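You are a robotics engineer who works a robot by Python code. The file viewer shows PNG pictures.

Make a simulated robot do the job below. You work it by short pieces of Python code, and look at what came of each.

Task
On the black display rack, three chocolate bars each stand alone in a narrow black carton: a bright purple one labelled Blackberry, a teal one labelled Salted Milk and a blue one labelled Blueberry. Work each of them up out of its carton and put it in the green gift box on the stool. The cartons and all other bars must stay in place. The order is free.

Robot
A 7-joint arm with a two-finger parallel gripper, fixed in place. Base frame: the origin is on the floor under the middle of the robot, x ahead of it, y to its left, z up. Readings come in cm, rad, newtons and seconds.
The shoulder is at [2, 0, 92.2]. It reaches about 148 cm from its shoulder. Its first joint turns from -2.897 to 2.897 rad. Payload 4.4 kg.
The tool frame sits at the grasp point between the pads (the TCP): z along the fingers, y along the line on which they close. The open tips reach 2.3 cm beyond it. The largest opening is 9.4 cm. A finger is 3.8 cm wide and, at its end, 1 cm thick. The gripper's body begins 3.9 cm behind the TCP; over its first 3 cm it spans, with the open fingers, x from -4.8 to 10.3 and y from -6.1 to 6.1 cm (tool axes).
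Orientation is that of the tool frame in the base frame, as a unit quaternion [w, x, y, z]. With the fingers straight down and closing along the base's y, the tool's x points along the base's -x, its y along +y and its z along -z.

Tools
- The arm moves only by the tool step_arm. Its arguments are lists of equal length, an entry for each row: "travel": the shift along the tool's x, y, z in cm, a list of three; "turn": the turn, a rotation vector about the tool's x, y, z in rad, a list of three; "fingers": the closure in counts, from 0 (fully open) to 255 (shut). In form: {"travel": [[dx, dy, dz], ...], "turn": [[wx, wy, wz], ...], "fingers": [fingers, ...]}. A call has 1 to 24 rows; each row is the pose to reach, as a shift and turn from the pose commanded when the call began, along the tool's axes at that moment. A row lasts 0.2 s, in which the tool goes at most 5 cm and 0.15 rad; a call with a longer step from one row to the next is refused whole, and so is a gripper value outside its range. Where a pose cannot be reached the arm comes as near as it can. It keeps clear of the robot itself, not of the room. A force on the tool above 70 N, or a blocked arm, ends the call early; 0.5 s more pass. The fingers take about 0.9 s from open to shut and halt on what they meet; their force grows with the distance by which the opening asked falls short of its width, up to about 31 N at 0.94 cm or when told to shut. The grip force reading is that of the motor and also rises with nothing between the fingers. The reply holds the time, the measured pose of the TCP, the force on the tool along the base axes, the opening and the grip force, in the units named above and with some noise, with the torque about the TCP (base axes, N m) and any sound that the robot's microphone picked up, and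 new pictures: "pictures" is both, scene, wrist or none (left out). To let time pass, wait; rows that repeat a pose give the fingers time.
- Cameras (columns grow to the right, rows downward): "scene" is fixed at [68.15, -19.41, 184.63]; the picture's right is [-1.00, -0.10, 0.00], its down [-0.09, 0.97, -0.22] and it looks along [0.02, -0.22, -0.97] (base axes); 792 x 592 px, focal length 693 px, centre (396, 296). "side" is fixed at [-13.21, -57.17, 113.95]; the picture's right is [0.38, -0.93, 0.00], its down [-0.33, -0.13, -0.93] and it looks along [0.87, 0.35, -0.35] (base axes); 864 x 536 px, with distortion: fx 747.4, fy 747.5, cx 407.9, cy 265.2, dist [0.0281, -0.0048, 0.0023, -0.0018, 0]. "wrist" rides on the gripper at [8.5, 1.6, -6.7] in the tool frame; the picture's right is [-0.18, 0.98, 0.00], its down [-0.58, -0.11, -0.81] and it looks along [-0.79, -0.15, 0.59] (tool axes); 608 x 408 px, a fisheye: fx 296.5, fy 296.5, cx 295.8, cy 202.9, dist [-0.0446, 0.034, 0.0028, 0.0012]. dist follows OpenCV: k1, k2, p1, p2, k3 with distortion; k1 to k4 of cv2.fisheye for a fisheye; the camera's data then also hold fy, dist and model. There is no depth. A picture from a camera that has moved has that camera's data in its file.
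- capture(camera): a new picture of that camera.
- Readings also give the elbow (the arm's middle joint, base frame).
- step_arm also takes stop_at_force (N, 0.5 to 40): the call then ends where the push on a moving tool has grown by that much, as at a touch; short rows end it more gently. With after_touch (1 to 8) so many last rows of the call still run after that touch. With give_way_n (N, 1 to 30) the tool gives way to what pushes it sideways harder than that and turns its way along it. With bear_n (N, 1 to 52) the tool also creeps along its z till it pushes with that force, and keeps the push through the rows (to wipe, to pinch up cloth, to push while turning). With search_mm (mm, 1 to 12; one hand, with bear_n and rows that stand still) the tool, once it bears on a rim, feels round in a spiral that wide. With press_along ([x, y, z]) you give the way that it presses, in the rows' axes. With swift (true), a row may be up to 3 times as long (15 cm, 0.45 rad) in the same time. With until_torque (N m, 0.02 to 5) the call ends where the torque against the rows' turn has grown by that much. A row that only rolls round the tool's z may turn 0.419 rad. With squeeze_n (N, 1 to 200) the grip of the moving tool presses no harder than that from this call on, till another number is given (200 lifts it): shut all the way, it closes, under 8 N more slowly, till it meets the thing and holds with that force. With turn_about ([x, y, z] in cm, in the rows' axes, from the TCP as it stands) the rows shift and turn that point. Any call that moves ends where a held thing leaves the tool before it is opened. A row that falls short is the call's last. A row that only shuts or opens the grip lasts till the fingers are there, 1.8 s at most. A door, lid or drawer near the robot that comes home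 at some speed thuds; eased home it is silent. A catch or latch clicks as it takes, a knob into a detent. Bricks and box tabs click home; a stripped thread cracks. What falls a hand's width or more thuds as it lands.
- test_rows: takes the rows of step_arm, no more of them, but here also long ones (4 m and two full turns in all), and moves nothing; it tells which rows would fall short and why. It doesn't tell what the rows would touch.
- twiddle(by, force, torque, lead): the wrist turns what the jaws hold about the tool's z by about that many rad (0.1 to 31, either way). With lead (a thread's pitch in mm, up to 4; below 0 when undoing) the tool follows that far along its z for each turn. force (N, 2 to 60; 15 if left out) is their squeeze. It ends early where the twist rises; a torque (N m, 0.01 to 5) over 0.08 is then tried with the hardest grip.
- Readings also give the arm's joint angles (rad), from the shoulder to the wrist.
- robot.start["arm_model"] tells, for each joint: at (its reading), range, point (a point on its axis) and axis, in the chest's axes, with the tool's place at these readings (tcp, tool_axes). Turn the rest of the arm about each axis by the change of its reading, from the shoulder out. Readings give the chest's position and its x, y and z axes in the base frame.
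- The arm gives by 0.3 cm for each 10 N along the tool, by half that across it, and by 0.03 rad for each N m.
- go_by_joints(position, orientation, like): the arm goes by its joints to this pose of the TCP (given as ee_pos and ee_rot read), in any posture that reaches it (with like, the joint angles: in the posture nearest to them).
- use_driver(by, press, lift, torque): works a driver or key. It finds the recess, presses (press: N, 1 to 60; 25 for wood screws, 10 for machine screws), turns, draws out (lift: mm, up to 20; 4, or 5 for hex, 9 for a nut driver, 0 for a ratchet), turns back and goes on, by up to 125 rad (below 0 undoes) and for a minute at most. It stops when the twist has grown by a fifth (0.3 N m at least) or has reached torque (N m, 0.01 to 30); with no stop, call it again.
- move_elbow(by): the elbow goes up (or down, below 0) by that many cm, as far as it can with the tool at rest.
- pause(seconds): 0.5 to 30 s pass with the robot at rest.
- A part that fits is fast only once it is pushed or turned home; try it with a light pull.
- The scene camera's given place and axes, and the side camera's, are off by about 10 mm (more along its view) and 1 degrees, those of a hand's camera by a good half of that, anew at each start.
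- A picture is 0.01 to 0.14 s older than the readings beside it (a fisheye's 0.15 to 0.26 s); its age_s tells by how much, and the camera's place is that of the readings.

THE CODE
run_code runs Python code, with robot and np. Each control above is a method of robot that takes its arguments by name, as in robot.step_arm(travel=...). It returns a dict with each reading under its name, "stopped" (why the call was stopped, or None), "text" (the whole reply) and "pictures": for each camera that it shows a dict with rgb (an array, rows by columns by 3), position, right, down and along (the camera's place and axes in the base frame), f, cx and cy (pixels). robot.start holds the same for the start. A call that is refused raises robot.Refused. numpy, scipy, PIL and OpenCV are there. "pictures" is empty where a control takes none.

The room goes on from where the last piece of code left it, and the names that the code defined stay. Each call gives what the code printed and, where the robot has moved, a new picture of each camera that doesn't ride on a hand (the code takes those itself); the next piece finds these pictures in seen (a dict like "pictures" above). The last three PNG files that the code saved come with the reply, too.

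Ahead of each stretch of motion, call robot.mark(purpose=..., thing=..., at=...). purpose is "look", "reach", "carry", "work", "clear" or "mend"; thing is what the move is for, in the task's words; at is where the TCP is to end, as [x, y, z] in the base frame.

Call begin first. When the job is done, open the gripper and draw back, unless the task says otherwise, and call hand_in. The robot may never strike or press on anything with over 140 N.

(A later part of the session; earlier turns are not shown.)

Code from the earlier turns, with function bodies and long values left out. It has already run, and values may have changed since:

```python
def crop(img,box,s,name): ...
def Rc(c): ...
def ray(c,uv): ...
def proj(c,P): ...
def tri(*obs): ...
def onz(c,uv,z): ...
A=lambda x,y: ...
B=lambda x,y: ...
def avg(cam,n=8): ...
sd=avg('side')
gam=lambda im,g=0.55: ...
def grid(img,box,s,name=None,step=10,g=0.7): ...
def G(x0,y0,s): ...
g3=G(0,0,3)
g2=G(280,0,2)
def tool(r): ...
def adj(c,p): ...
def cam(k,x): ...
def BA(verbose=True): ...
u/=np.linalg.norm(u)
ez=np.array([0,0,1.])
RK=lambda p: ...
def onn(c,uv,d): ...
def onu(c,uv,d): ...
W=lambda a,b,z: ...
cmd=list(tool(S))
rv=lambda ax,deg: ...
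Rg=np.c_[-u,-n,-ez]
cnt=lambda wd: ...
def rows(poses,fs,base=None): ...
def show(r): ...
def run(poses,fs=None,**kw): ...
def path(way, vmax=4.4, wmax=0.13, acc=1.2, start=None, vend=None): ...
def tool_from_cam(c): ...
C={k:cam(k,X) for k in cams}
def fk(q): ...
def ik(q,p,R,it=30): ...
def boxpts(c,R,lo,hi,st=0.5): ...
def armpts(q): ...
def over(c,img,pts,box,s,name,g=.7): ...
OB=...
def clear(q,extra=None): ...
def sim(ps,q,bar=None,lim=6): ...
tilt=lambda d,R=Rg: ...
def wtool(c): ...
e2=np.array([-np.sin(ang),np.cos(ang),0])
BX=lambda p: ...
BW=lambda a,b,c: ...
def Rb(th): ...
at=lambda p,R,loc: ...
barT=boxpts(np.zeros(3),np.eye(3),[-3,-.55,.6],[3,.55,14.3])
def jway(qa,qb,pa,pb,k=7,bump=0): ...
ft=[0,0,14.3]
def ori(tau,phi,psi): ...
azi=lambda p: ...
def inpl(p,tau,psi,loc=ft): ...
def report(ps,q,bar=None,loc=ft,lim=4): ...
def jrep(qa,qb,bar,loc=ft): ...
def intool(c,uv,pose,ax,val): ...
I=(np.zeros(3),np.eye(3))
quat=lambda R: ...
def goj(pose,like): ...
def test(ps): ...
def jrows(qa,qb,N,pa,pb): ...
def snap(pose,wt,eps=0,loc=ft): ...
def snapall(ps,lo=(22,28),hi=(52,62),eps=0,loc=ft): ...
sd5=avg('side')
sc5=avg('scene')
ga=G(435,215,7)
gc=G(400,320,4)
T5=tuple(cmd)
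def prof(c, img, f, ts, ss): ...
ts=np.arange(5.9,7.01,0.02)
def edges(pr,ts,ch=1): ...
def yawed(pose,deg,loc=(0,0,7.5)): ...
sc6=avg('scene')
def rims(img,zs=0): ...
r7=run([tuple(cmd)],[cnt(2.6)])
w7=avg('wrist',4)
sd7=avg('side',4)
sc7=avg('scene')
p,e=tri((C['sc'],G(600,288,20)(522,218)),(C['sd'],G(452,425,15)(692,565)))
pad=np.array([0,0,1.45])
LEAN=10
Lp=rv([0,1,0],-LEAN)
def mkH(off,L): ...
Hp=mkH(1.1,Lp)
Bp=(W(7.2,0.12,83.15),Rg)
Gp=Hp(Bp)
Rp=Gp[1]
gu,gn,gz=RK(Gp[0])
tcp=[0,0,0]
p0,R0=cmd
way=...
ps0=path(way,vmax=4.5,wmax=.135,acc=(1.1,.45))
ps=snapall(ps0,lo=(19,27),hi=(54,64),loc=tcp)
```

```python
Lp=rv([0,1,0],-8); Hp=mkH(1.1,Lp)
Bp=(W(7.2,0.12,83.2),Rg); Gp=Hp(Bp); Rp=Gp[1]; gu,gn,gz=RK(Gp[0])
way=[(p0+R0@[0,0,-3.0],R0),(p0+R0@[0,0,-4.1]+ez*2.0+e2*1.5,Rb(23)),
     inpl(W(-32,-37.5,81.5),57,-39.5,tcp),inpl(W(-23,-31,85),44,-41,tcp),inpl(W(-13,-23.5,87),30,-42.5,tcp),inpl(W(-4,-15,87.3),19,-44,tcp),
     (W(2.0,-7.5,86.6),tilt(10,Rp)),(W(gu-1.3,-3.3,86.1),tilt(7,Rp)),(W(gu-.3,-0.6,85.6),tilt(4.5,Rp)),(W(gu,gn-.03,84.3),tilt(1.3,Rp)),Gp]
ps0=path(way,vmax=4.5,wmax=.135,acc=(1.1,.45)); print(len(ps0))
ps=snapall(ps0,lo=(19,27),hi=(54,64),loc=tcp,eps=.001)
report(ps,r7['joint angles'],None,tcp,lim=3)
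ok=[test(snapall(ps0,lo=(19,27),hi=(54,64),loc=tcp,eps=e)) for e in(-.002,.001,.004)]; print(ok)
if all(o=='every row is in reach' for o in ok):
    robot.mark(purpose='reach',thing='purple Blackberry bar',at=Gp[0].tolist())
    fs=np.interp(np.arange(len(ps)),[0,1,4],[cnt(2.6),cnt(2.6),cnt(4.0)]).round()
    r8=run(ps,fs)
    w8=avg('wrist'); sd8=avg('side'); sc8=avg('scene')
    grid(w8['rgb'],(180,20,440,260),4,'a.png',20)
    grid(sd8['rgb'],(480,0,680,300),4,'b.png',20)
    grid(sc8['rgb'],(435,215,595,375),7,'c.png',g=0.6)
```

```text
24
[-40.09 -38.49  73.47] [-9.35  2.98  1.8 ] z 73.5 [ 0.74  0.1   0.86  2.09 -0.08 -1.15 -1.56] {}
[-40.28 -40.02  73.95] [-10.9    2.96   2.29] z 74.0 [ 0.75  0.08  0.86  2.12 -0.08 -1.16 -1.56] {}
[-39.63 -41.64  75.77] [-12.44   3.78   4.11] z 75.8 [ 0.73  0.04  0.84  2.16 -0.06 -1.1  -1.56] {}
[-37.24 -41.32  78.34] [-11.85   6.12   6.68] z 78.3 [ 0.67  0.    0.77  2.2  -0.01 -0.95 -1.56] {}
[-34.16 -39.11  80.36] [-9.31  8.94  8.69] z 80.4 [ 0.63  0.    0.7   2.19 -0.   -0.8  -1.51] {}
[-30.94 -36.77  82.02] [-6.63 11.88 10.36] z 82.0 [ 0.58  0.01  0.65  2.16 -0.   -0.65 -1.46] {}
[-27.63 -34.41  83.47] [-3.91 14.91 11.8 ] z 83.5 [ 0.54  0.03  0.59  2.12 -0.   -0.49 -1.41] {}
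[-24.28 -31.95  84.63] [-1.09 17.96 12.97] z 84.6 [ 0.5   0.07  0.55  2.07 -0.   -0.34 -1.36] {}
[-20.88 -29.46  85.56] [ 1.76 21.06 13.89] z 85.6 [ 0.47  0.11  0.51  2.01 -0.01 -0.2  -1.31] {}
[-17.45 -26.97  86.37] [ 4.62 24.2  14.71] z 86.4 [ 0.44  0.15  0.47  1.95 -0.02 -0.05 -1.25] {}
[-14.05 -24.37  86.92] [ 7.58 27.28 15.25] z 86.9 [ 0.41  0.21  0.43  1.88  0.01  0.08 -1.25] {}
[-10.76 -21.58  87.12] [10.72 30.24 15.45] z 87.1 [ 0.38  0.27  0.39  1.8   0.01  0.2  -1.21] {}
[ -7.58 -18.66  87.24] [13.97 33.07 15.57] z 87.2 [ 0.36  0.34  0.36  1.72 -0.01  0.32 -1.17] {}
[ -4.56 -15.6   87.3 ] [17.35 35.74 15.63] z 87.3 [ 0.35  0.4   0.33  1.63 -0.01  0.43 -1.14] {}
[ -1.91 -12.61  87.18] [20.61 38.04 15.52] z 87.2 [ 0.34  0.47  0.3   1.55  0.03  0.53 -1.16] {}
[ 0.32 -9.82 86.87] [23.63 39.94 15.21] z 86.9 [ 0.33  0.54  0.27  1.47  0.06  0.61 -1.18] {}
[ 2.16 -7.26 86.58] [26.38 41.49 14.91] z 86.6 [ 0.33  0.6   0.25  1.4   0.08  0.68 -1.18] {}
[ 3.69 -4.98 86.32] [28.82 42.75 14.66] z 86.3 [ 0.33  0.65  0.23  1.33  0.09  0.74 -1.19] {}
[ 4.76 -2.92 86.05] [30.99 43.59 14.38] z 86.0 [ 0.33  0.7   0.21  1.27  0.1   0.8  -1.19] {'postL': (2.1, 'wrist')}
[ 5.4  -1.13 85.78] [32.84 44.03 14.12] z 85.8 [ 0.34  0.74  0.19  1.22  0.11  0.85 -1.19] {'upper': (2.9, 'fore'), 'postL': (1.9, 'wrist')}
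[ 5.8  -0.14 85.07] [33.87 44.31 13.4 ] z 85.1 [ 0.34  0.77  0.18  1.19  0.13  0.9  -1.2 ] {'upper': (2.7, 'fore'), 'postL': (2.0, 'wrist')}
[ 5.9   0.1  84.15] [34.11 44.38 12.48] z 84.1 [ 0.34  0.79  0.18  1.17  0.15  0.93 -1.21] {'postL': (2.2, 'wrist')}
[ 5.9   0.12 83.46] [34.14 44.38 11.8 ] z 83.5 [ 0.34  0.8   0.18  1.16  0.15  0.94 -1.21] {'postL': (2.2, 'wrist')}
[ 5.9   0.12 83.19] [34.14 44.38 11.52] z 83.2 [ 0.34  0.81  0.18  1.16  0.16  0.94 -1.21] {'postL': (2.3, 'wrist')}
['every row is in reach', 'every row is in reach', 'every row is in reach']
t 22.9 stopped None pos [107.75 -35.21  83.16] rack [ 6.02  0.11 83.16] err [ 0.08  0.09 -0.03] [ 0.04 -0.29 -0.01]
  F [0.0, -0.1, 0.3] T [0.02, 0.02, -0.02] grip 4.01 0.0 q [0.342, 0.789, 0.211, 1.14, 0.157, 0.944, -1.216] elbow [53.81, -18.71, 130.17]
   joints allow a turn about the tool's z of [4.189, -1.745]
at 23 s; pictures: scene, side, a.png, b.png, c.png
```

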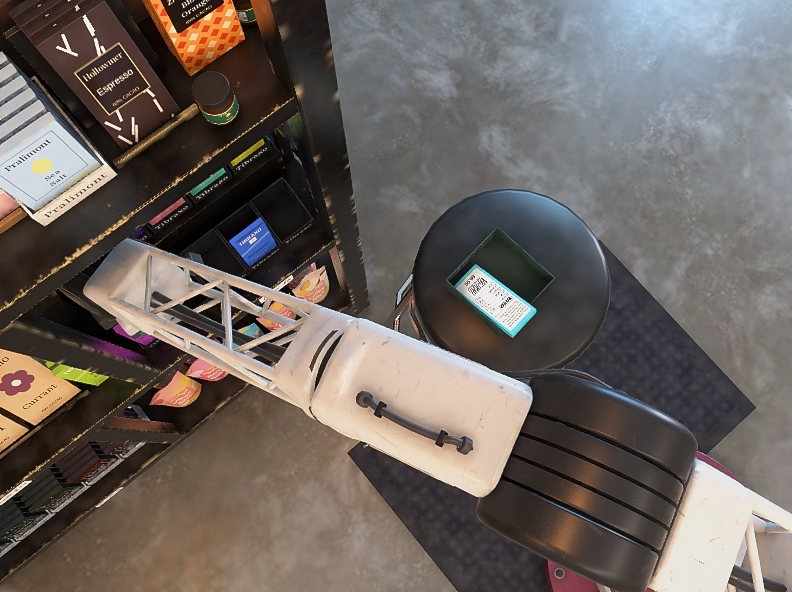

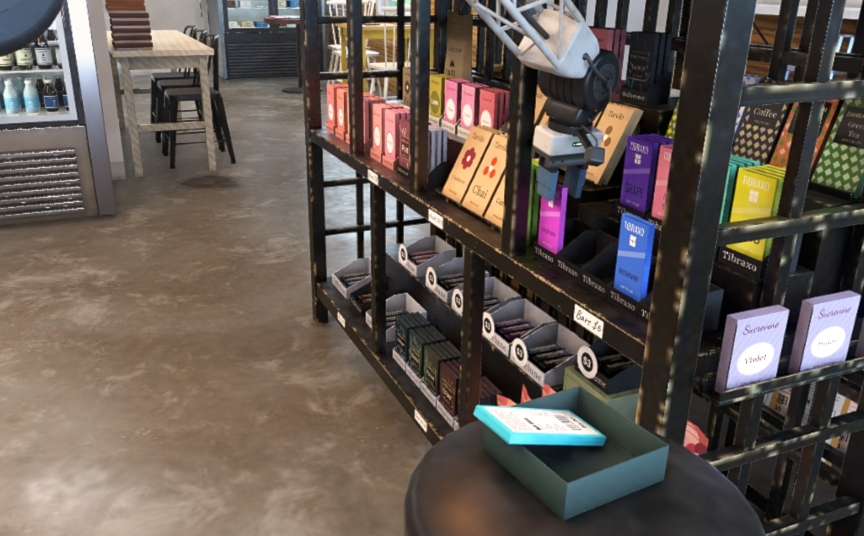

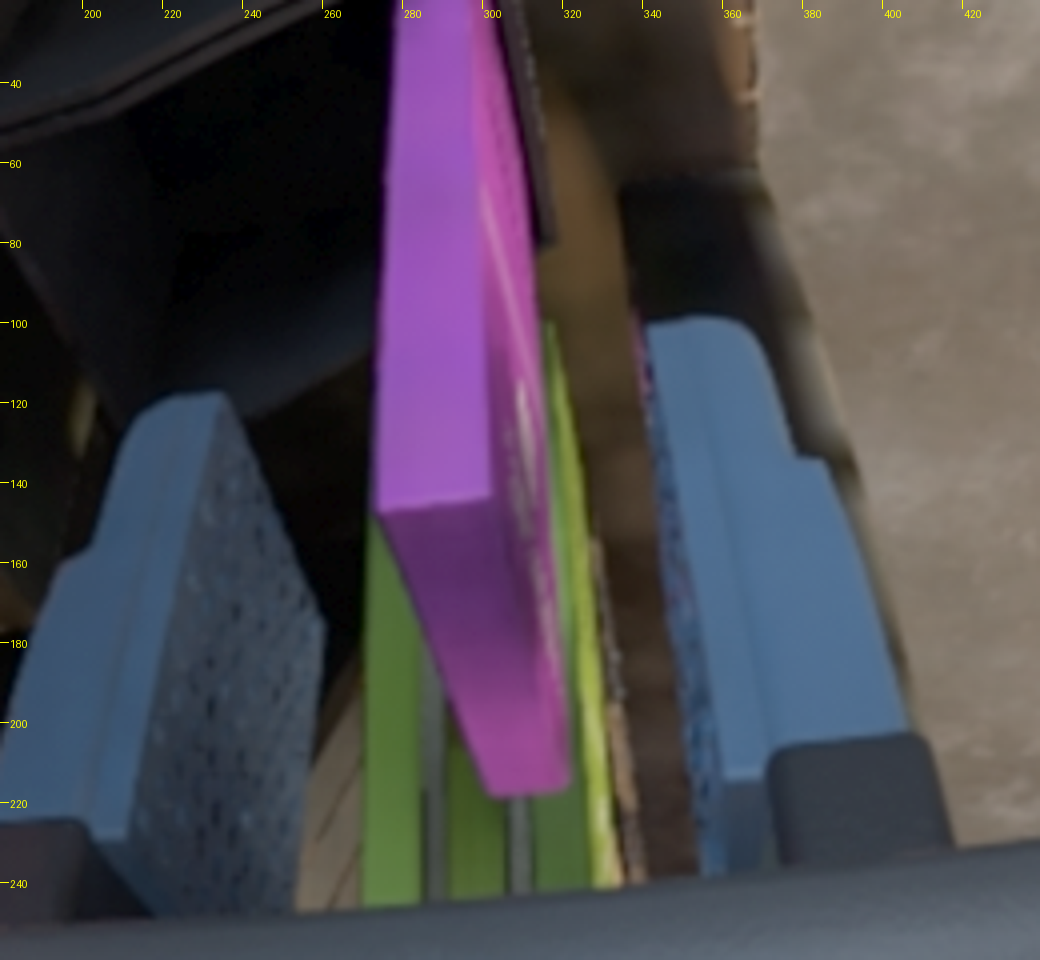

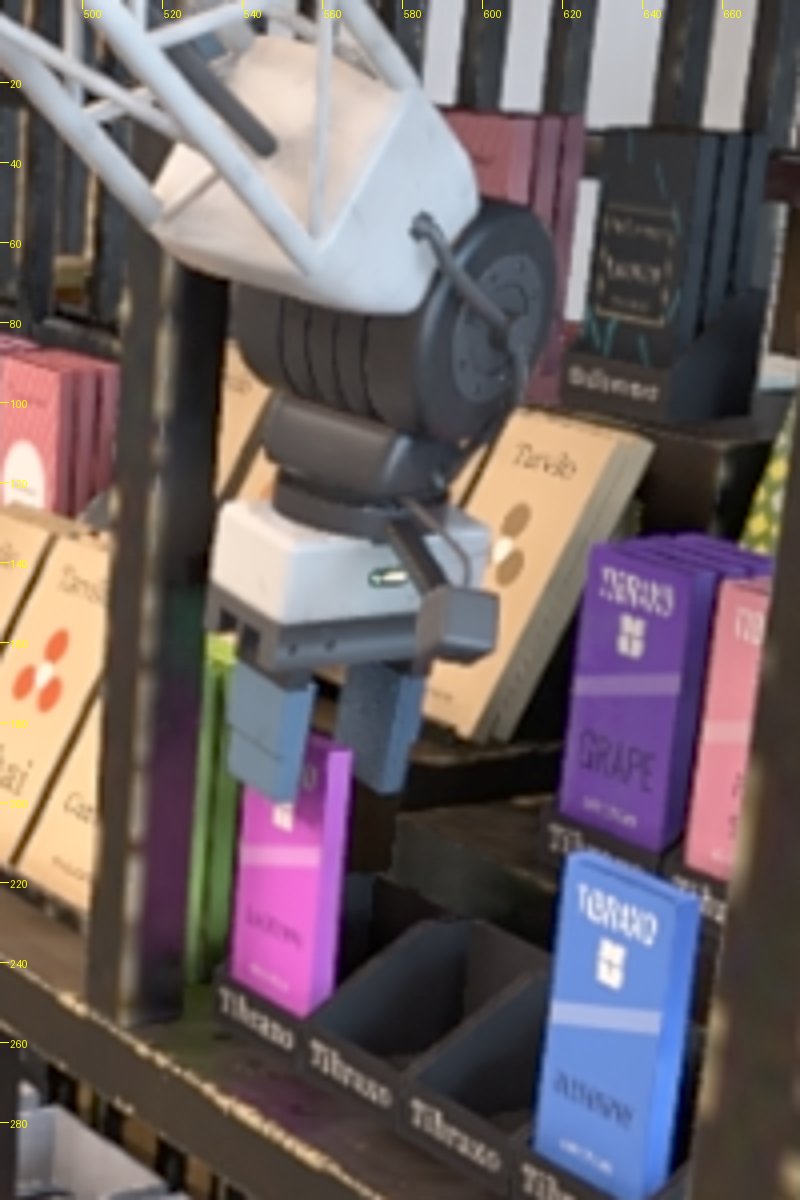

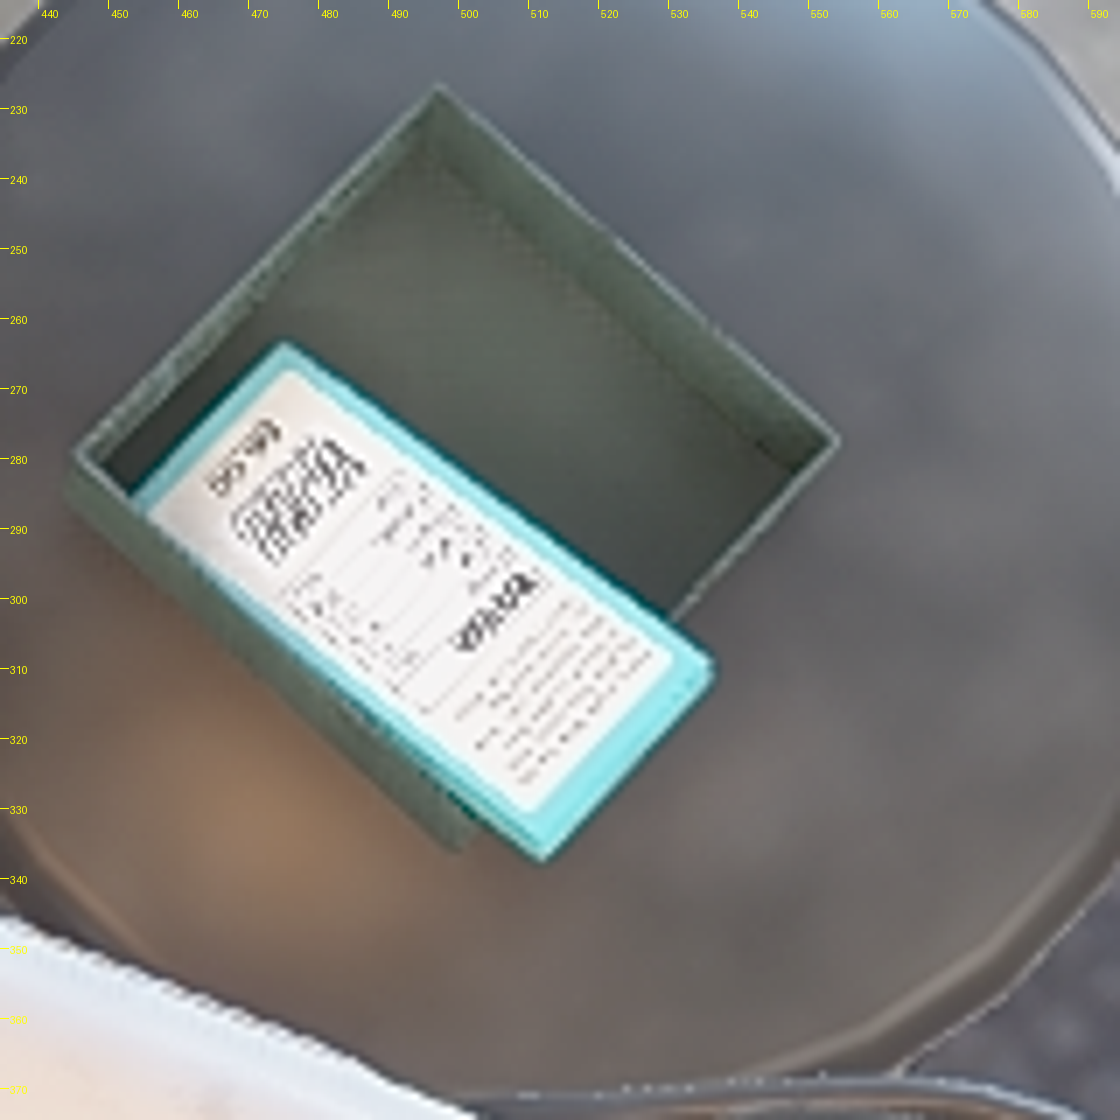

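```python
r9=run([tuple(cmd)],[255],squeeze_n=22)
w9=avg('wrist',4); grid(w9['rgb'],(180,0,440,260),4,'a.png',20)
def bar_in_tool(H):
    p,R=H(I); return (barT-p)@R
barP=bar_in_tool(Hp)
way=[Hp(at(W(7.2,.2,70.1),tilt(1.5),ft)),Hp(at(W(7.2,.3,72.2),tilt(6),ft)),Hp(at(W(6.5,-1.0,73.8),tilt(10),ft)),
     at(W(3.0,-7,76),ori(19,-18,-44),ft),inpl(W(-7,-13.5,77.8),29,-43.5),inpl(W(-19,-18,77.8),42,-41.5),inpl(W(-32,-22,76.8),55,-39),
     Hp(at(BW(4.8,-1.6,3.4),Rb(27),ft)),Hp(at(BW(4.6,-2.95,1.6),Rb(24),ft)),Hp(at(BW(4.6,-2.95,0.9),Rb(23),ft))]
ps0=path(way,vmax=4.5,wmax=.135,acc=(.7,.9)); print(len(ps0))
kw=dict(lo=(20,28),hi=(49,62))
ps=snapall(ps0,eps=.001,**kw); report(ps,r9['joint angles'],barP,lim=3)
for e in (-.006,-.002,.001,.004,.008): print(e,test(snapall(ps0,eps=e,**kw))[:80])
```

```text
t 24.3 stopped None pos [107.76 -35.19  83.16] rack [ 6.04  0.1  83.16] err [ 0.09  0.11 -0.03] [0.01 0.06 0.11]
  F [0.6, -0.4, -0.5] T [0.02, 0.01, -0.01] grip 1.08 22.0 q [0.342, 0.791, 0.209, 1.138, 0.154, 0.951, -1.213] elbow [53.81, -18.71, 130.17]
   mean force [-0.02, 0.12, 0.31]
   joints allow a turn about the tool's z of [4.189, -1.745]
23
[ 7.89  0.15 69.42] [34.38 46.35 -2.24] z 83.6 [ 0.34  0.78  0.21  1.14  0.15  0.94 -1.21] {'postL': (1.6, 'bar'), 'shelf': (0.7, 'bar')}
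[ 7.89  0.21 70.43] [34.45 46.35 -1.23] z 84.6 [ 0.34  0.77  0.21  1.16  0.14  0.92 -1.21] {'postL': (1.3, 'bar'), 'shelf': (1.7, 'bar')}
[ 7.89  0.33 71.8 ] [34.57 46.33  0.13] z 85.9 [ 0.33  0.73  0.22  1.19  0.12  0.87 -1.19] {'upper': (2.6, 'fore'), 'postL': (0.9, 'bar')}
[ 7.58 -0.33 73.36] [33.88 46.11  1.69] z 87.4 [ 0.32  0.68  0.24  1.24  0.08  0.79 -1.17] {'upper': (2.8, 'fore'), 'postL': (1.0, 'bar')}
[ 6.56 -2.14 74.49] [31.97 45.29  2.82] z 88.4 [ 0.32  0.61  0.27  1.32  0.05  0.7  -1.15] {'postL': (2.0, 'bar')}
[ 4.96 -4.62 75.36] [29.32 43.98  3.7 ] z 89.1 [ 0.31  0.53  0.29  1.4   0.03  0.62 -1.13] {}
[ 2.66 -7.33 76.09] [26.37 41.99  4.42] z 89.6 [ 0.32  0.45  0.33  1.5  -0.    0.52 -1.12] {}
[-0.2  -9.63 76.73] [23.77 39.41  5.07] z 89.9 [ 0.33  0.38  0.36  1.59 -0.01  0.42 -1.13] {}
[ -3.36 -11.61  77.3 ] [21.45 36.48  5.64] z 90.2 [ 0.35  0.31  0.39  1.67  0.    0.33 -1.16] {}
[ -6.75 -13.38  77.77] [19.31 33.31  6.11] z 90.3 [ 0.38  0.25  0.41  1.74  0.01  0.24 -1.2 ] {}
[-10.33 -14.94  78.  ] [17.37 29.93  6.33] z 90.1 [ 0.41  0.19  0.44  1.82  0.01  0.13 -1.24] {}
[-13.98 -16.27  77.95] [15.64 26.46  6.29] z 89.5 [ 0.44  0.12  0.5   1.87  0.07  0.02 -1.34] {}
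[-17.64 -17.53  77.83] [13.98 22.95  6.16] z 88.7 [ 0.48 -0.02  0.69  1.83 -0.02 -0.07 -1.3 ] {}
[-21.41 -18.84  77.71] [12.26 19.35  6.05] z 87.9 [ 0.51 -0.08  0.74  1.88 -0.01 -0.18 -1.36] {}
[-25.44 -20.16  77.44] [10.49 15.49  5.77] z 86.9 [ 0.56 -0.12  0.78  1.93 -0.   -0.3  -1.42] {}
[-29.53 -21.38  77.07] [ 8.82 11.56  5.41] z 85.7 [ 0.6  -0.15  0.82  1.97  0.01 -0.42 -1.5 ] {}
[-33.41 -22.32  76.65] [7.46 7.81 4.98] z 84.6 [ 0.66 -0.17  0.86  2.   -0.03 -0.53 -1.51] {}
[-36.96 -23.1   76.32] [6.29 4.37 4.65] z 83.8 [ 0.74 -0.18  0.89  2.01 -0.19 -0.6  -1.44] {}
[-39.99 -23.71  75.89] [5.34 1.44 4.22] z 82.9 [ 0.83 -0.17  0.9   2.02 -0.38 -0.69 -1.35] {}
[-42.3  -24.09  75.17] [ 4.71 -0.82  3.5 ] z 81.6 [ 0.91 -0.15  0.92  2.02 -0.5  -0.78 -1.31] {}
[-43.55 -24.15  73.97] [ 4.51 -2.06  2.3 ] z 79.9 [ 0.94 -0.13  0.95  2.   -0.51 -0.85 -1.34] {}
[-43.76 -24.15  73.  ] [ 4.48 -2.26  1.33] z 78.7 [ 0.94 -0.12  0.98  1.99 -0.5  -0.9  -1.36] {}
[-43.76 -24.15  72.61] [ 4.48 -2.26  0.95] z 78.1 [ 0.94 -0.11  0.99  1.98 -0.49 -0.92 -1.37] {}
-0.006 would fall short: row 17 (row 17: the arm would meet the robot's body; short by 
-0.002 every row is in reach
0.001 every row is in reach
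0.004 every row is in reach
0.008 would fall short: row 17 (row 17: the arm would meet the robot's body; short by
at 24 s; pictures: scene, side, a.png
```

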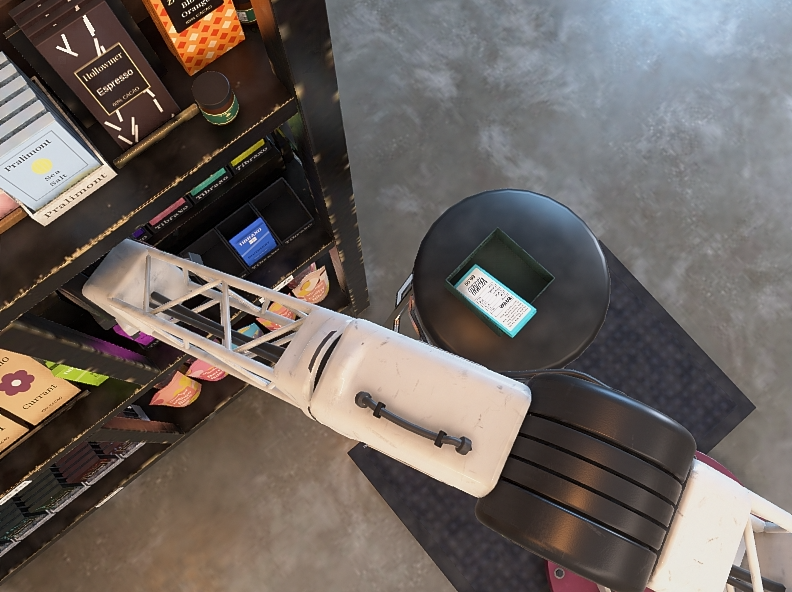

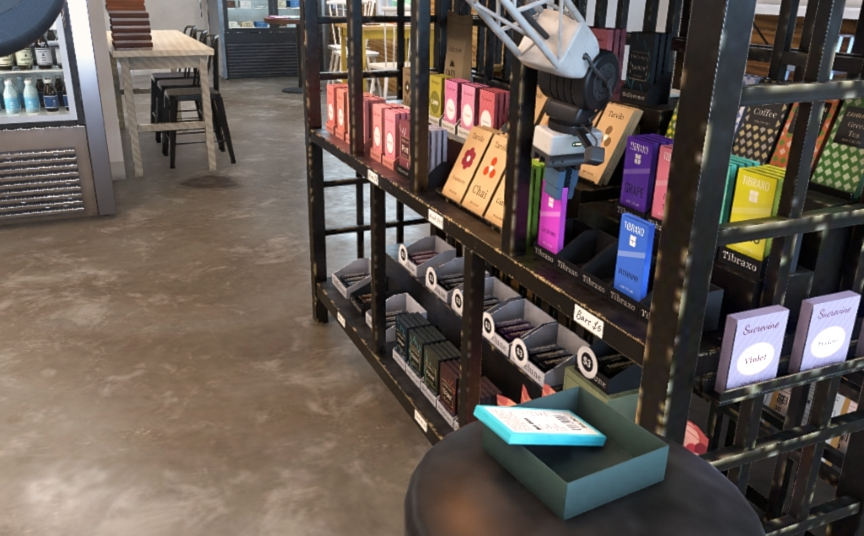

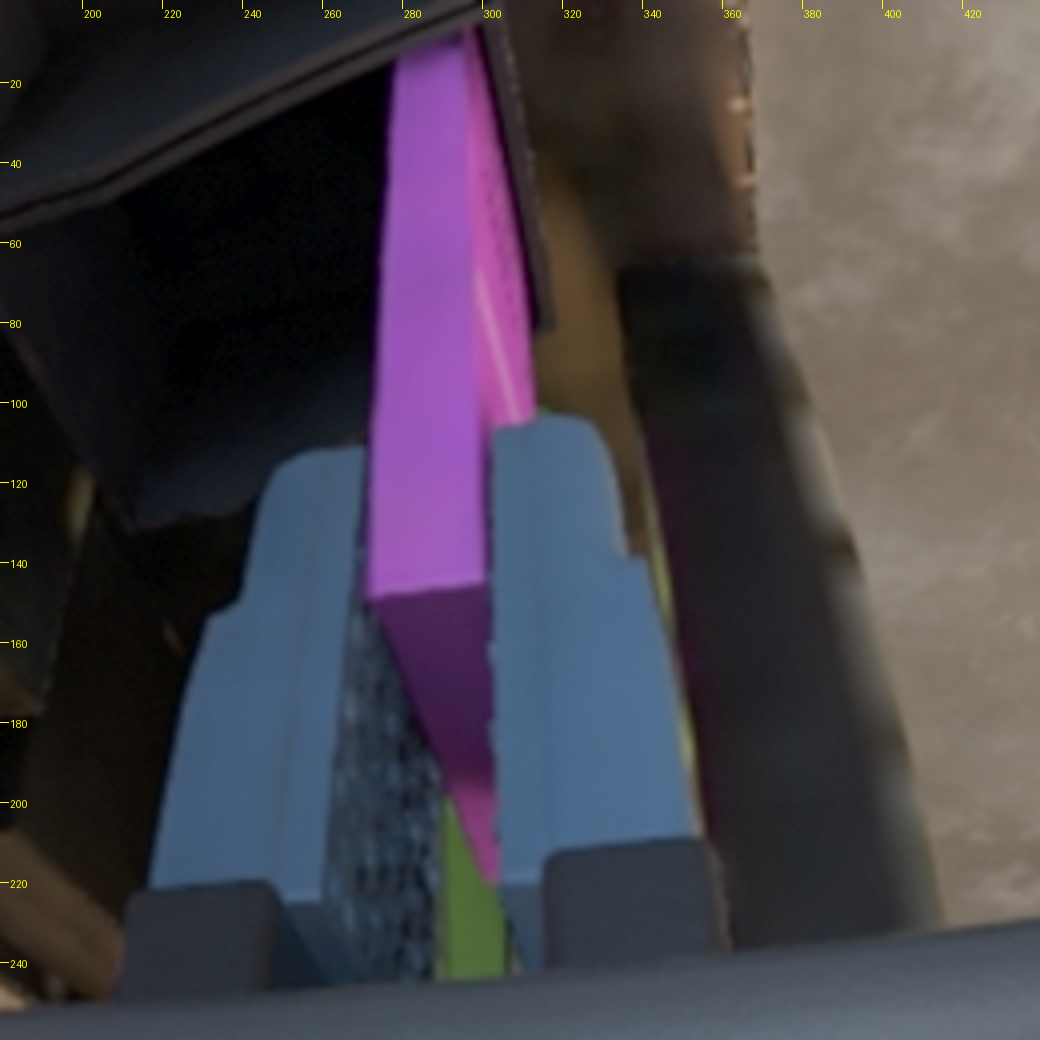

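```python
place2=Hp(at(BW(4.55,-2.97,-2.75),Rb(19.6),ft))
robot.mark(purpose='carry',thing='purple Blackberry bar',at=place2[0].tolist())
ps=snapall(ps0,eps=.0007,**kw)
r10=run(ps)
w10=avg('wrist'); sd10=avg('side'); sc10=avg('scene')
grid(w10['rgb'],(220,0,480,260),4,'a.png',20)
grid(sc10['rgb'],(435,205,595,365),7,'b.png',g=0.6)
grid(sd10['rgb'],(465,350,680,530),6,'c.png',20)
```

```text
t 29.4 stopped None pos [ 43.99 -46.6   78.13] rack [-47.18 -36.83  78.13] err [ 0.04 -0.03 -0.02] [-0.04 -0.07  0.23]
  F [0.5, -0.4, -0.8] T [0.01, 0.05, 0.03] grip 1.07 17.9 q [0.946, 0.051, 0.784, 2.103, -0.473, -0.993, -1.412] elbow [19.92, -24.51, 144.94]
   joints allow a turn about the tool's z of [4.363, -1.571]
at 29 s; pictures: scene, side, a.png, b.png, c.png
```

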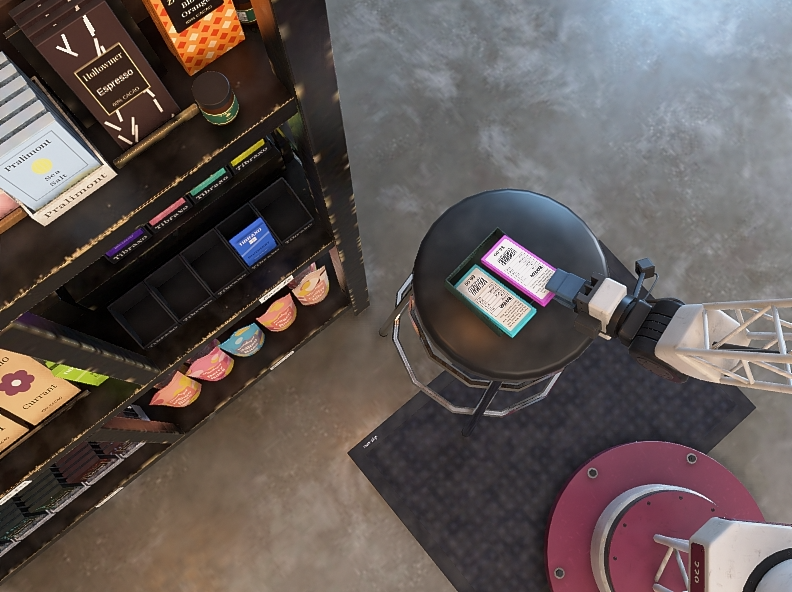

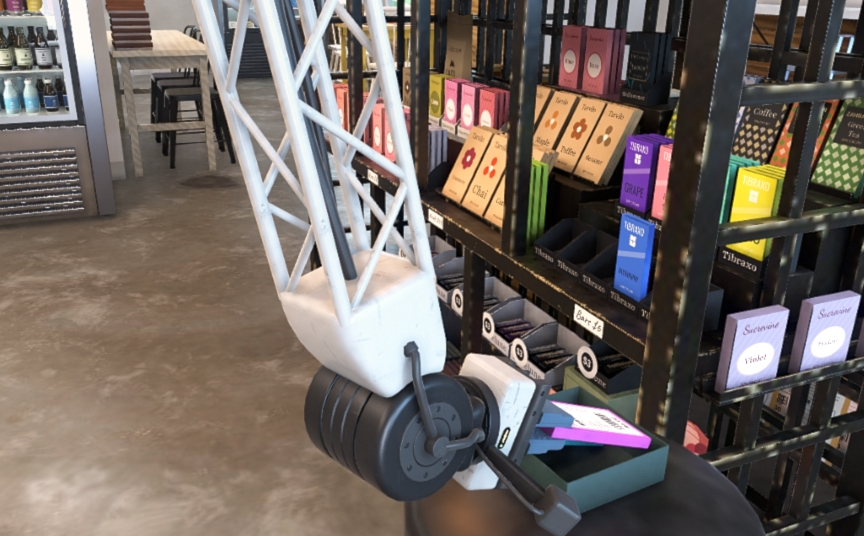

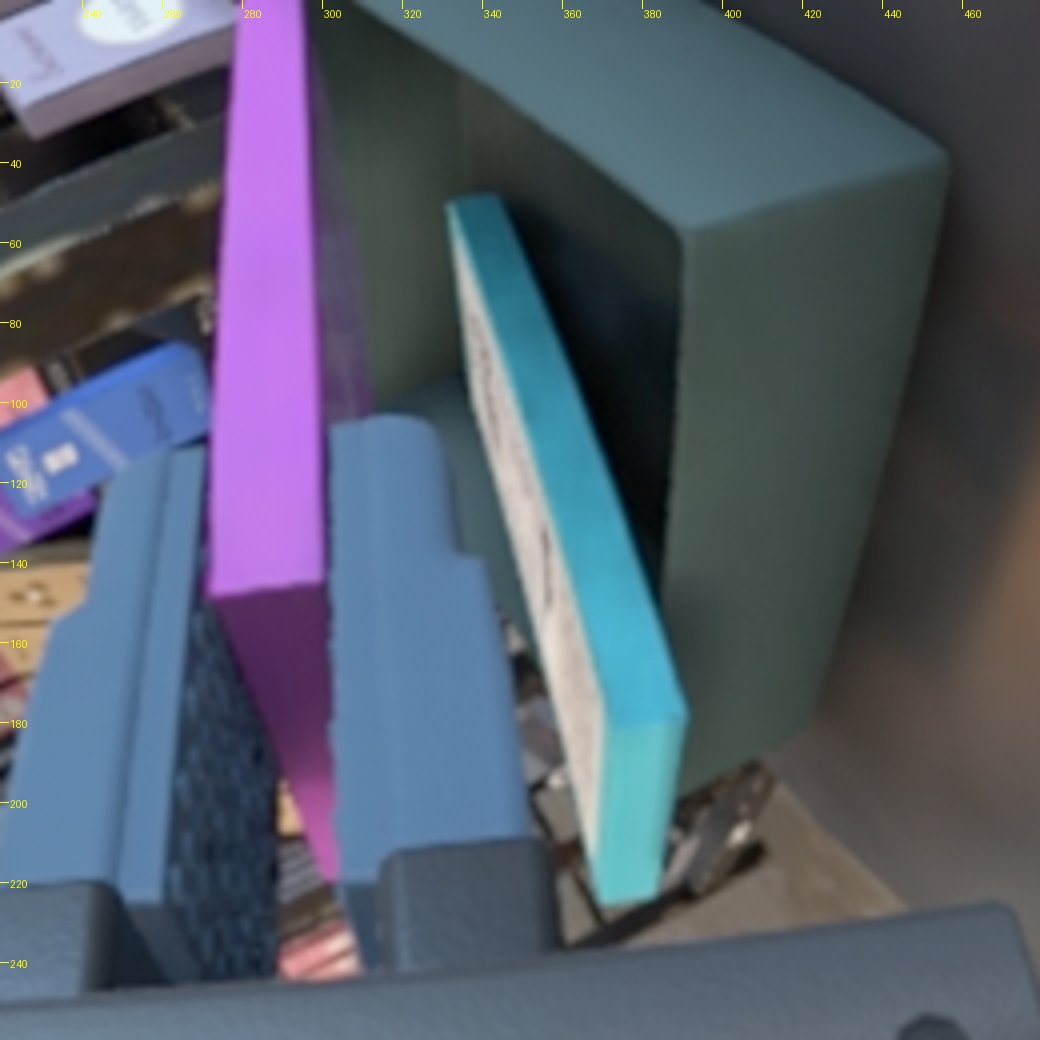

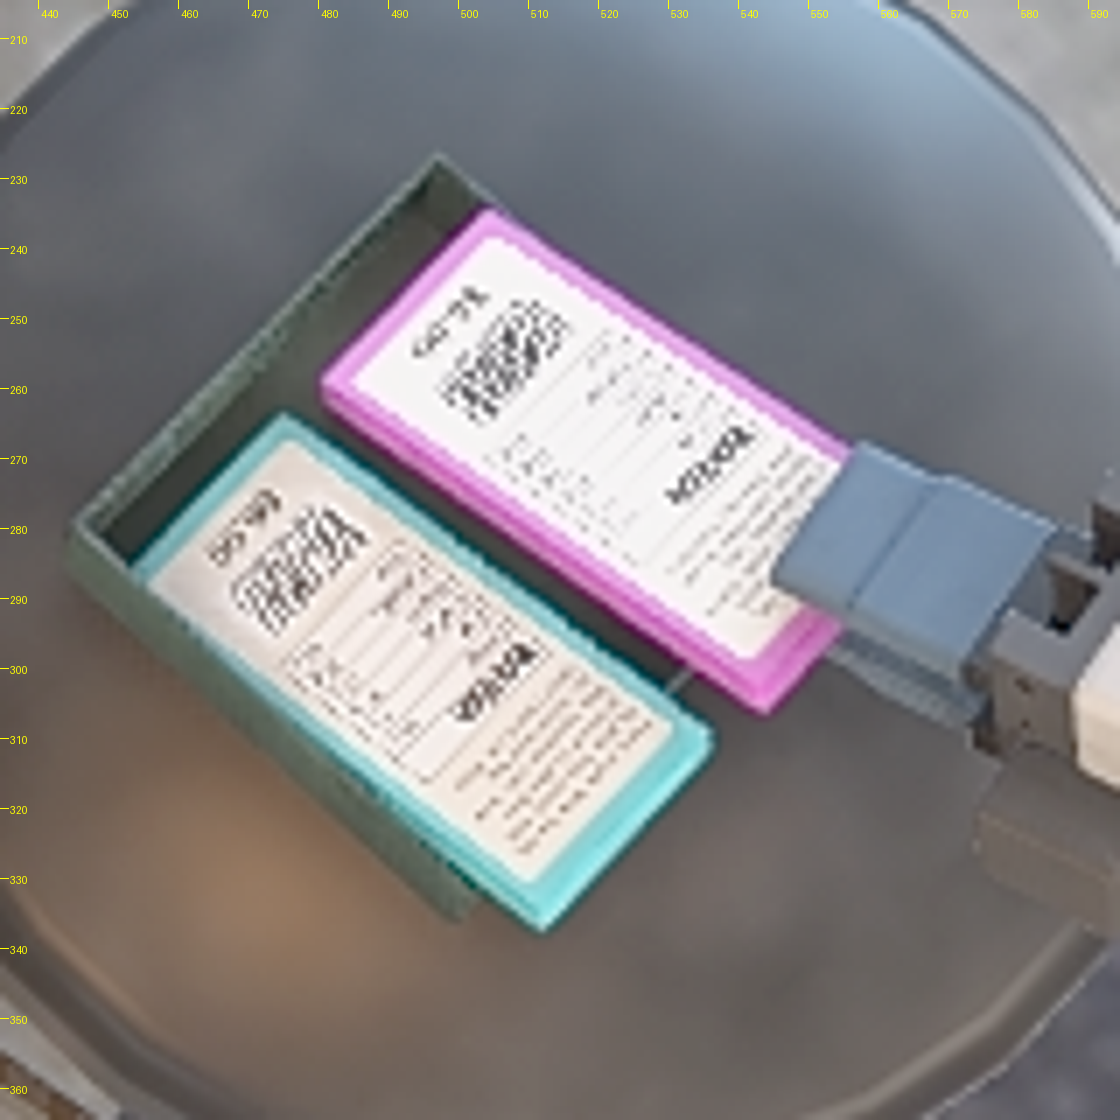

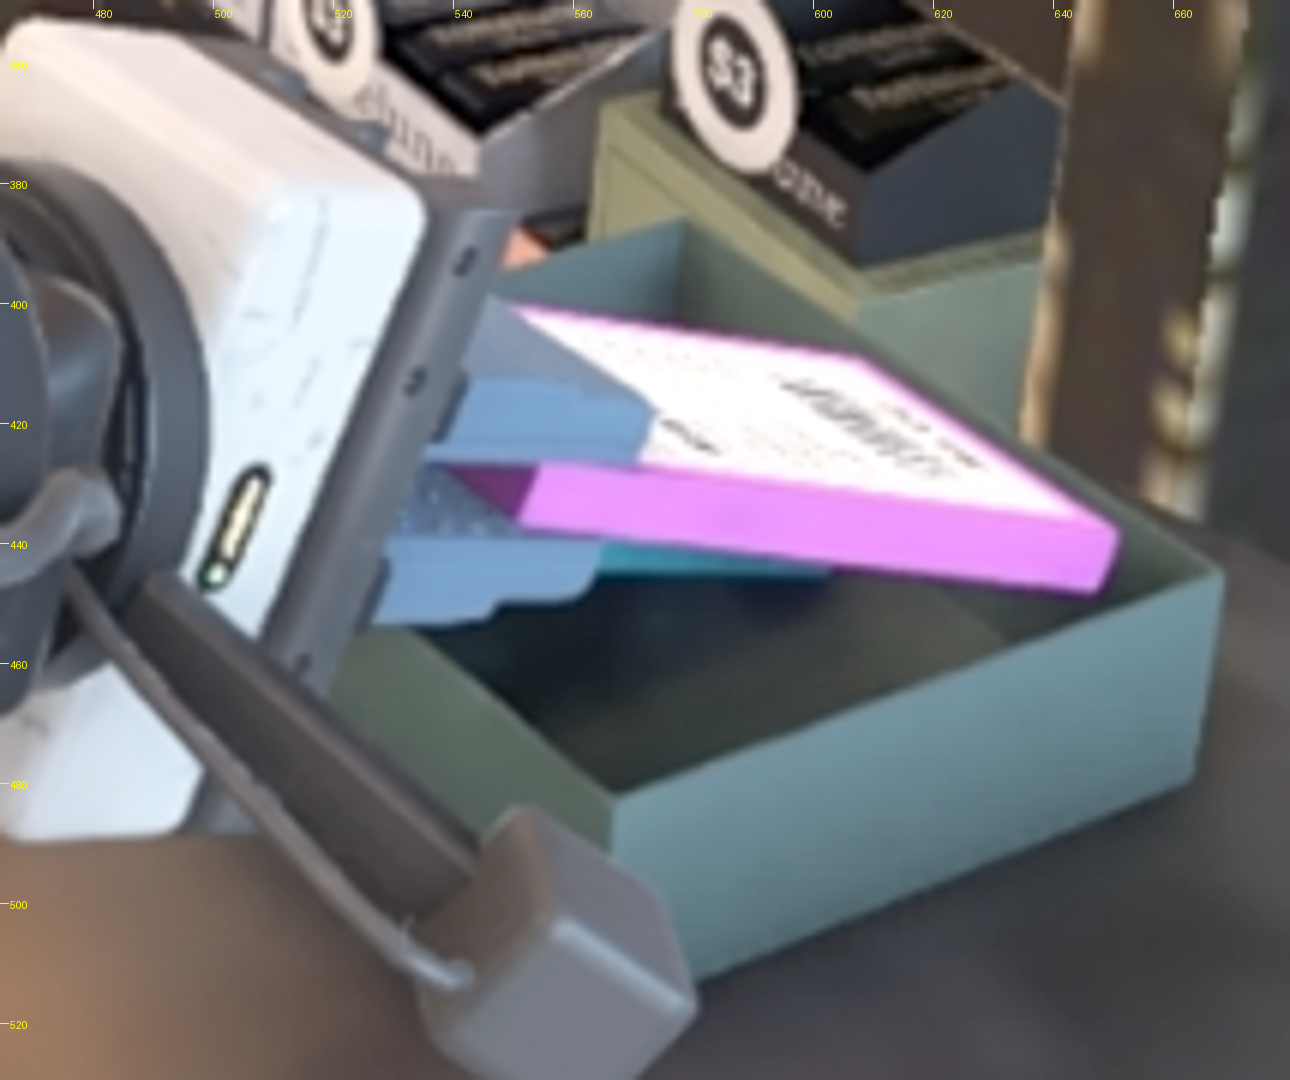

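```python
ga=G(435,205,7); gc=G(465,350,6); B10=at(BW(4.6,-2.95,0.9),Rb(23),ft)
for nm,(a,b) in {'foot -e2 top':((487,205),(1122,533)),'foot +e2 top':((317,378),(856,353)),'label foot -e2':((492,236),(1072,518)),'label foot +e2':((352,380),(845,360)),'finger tip':((858,441),(660,410))}.items():
    p,e=tri((C['sc'],ga(*a)),(C['sd'],gc(*b))); print(nm,BX(p),e,'bar',B10[1].T@(p-B10[0]))
for nm,uv in {'label head +e2':(745,660),'label foot +e2':(352,380),'label foot -e2':(492,236),'head low +e2':(765,717)}.items(): print(nm,intool(C['sc'],ga(*uv),B10,1,-.3 if 'label' in nm else .8))
tt=np.arange(-4,4,.02)
for z0 in (3,7,11):
    pr=prof(C['sc'],sc10['rgb'],lambda s,t:B10[0]+B10[1]@[t,-.55,s],tt,np.linspace(z0,z0+2.5,30)); pr[:,1]=pr@[.3,.59,.11]; m=np.abs(tt)>2.55
    print(z0,edges(pr[tt<-2.95],tt[tt<-2.95],1)[0],edges(pr[tt>2.55],tt[tt>2.55],1)[1],edges(pr,tt,0))
tt=np.arange(0.2,1.5,.02)
for z0 in (3,7,11):
    pr=prof(C['sd'],sd10['rgb'],lambda s,t:B10[0]+B10[1]@[2.97,t,s],tt,np.linspace(z0,z0+2.5,30)); pr[:,1]=pr@[.3,.59,.11]; print(z0,edges(pr,tt,1)[1])
g8=G(435,215,7)
grid(sd8['rgb'],(465,350,680,530),6,'c.png',20)
for nm,(a,b) in {'teal foot':((284,340),(850,521)),'teal head':((714,660),(277,505))}.items():
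    p,e=tri((C['sc'],g8(*a)),(C['sd'],gc(*b))); print(nm,BX(p),e)
rims(sc8['rgb'])
```

```text
foot -e2 top [ 4.67 -5.82  0.94] [0.02, 0.02] bar [ 2.87 -0.07 14.35]
foot +e2 top [4.66 0.21 1.01] [0.05, 0.05] bar [-3.16 -0.12 14.31]
label foot -e2 [ 4.07 -5.29  1.1 ] [0.01, 0.01] bar [ 2.34  0.02 13.73]
label foot +e2 [ 3.98 -0.23  1.31] [0.07, 0.07] bar [-2.72 -0.14 13.57]
finger tip [-5.56 -5.69  6.25] [0.02, 0.02] bar [ 2.74 -0.95  2.85]
label head +e2 [-2.81 -0.3   1.47]
label foot +e2 [-2.72 -0.3  13.55]
label foot -e2 [ 2.21 -0.3  13.56]
head low +e2 [-3.27  0.8   0.65]
3 -3.69 2.63 (-3.69, 2.62)
7 -3.68 2.63 (-3.68, 2.62)
11 -3.67 2.66 (-3.67, 2.65)
3 1.0
7 1.0
11 0.98
teal foot [ 5.07  0.3  -2.57] [0.04, 0.04]
teal head [-7.73  0.27  1.81] [0.05, 0.05]
{'+e1': [6.46, 6.46, 6.44], '-e1': [6.32, 6.3, 6.92], '+e2': [5.9, 5.9, 5.9], '-e2': [6.36, 6.34, 6.32]}
at 29 s; pictures: c.png
```

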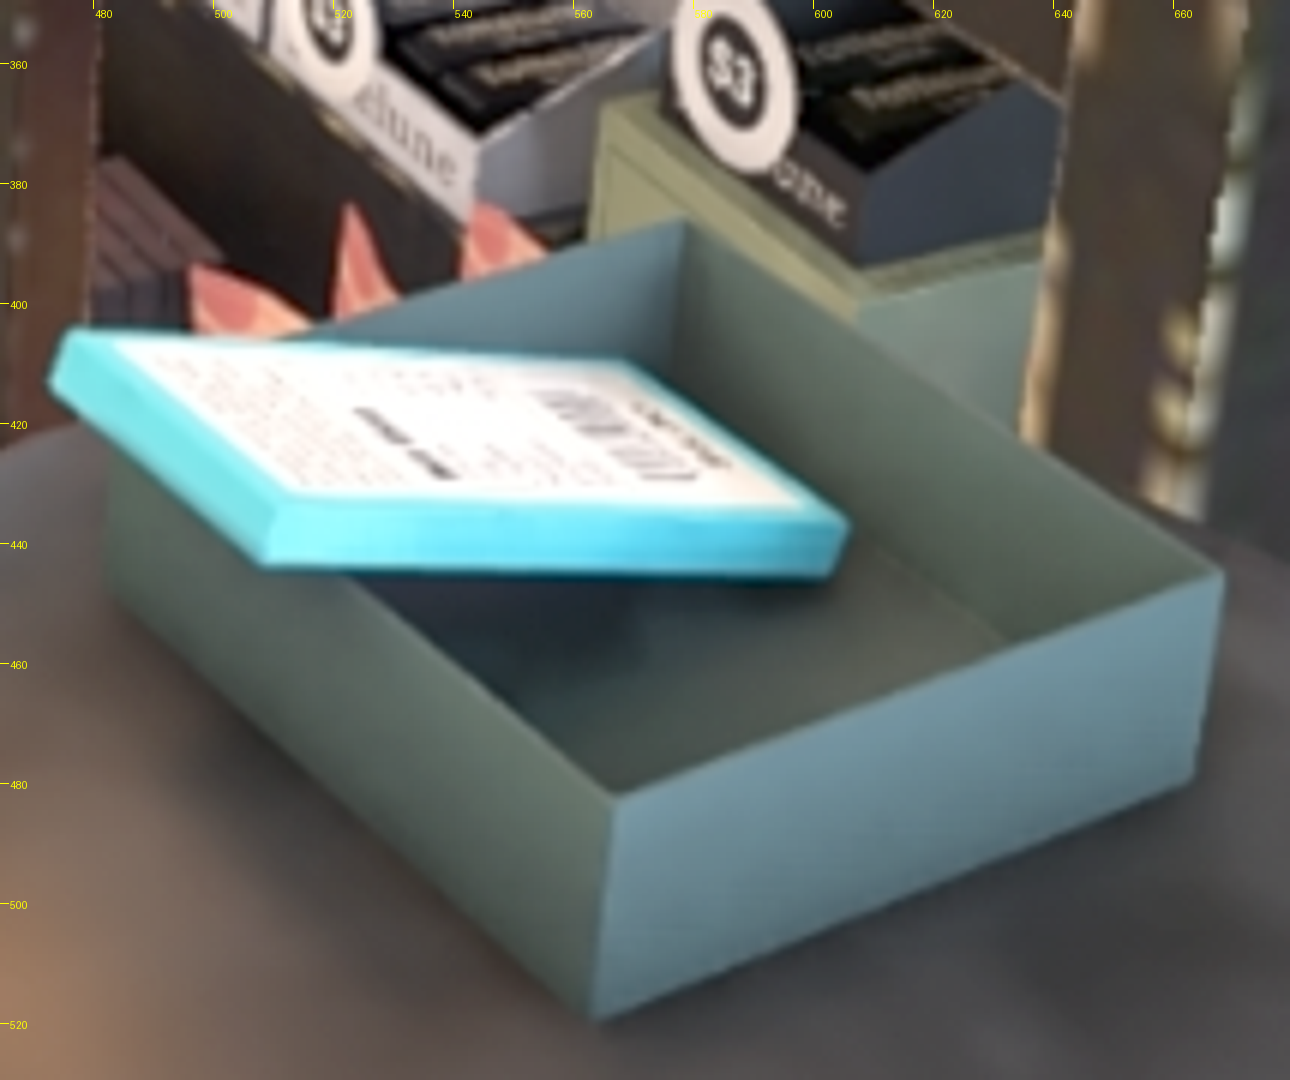

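```python
place2=Hp(at(BW(4.5,-3.09,-2.6),Rb(19.4),ft))
ps=path([Hp(at(BW(4.55,-3.09,-0.9),Rb(21.3),ft)),place2],vmax=1.5,wmax=.06,acc=(.7,.2)); print(len(ps))
r11=run(ps)
w11=avg('wrist',4); sd11=avg('side',4); sc11=avg('scene')
grid(w11['rgb'],(220,0,480,260),4,'a.png',20)
grid(sc11['rgb'],(435,205,595,365),7,'b.png',g=0.6)
grid(sd11['rgb'],(465,350,680,530),6,'c.png',20)
```

```text
8
t 31.2 stopped None pos [ 43.49 -46.41  73.89] rack [-47.4  -37.32  73.89] err [-0.04  0.    0.08] [ 0.03  0.16 -0.24]
  F [0.3, -0.3, -0.5] T [0.04, 0.05, 0.02] grip 1.07 18.6 q [0.949, 0.106, 0.857, 2.053, -0.442, -1.119, -1.468] elbow [22.03, -27.91, 141.1]
   joints allow a turn about the tool's z of [4.538, -1.571]
at 31 s; pictures: scene, side, a.png, b.png, c.png
```

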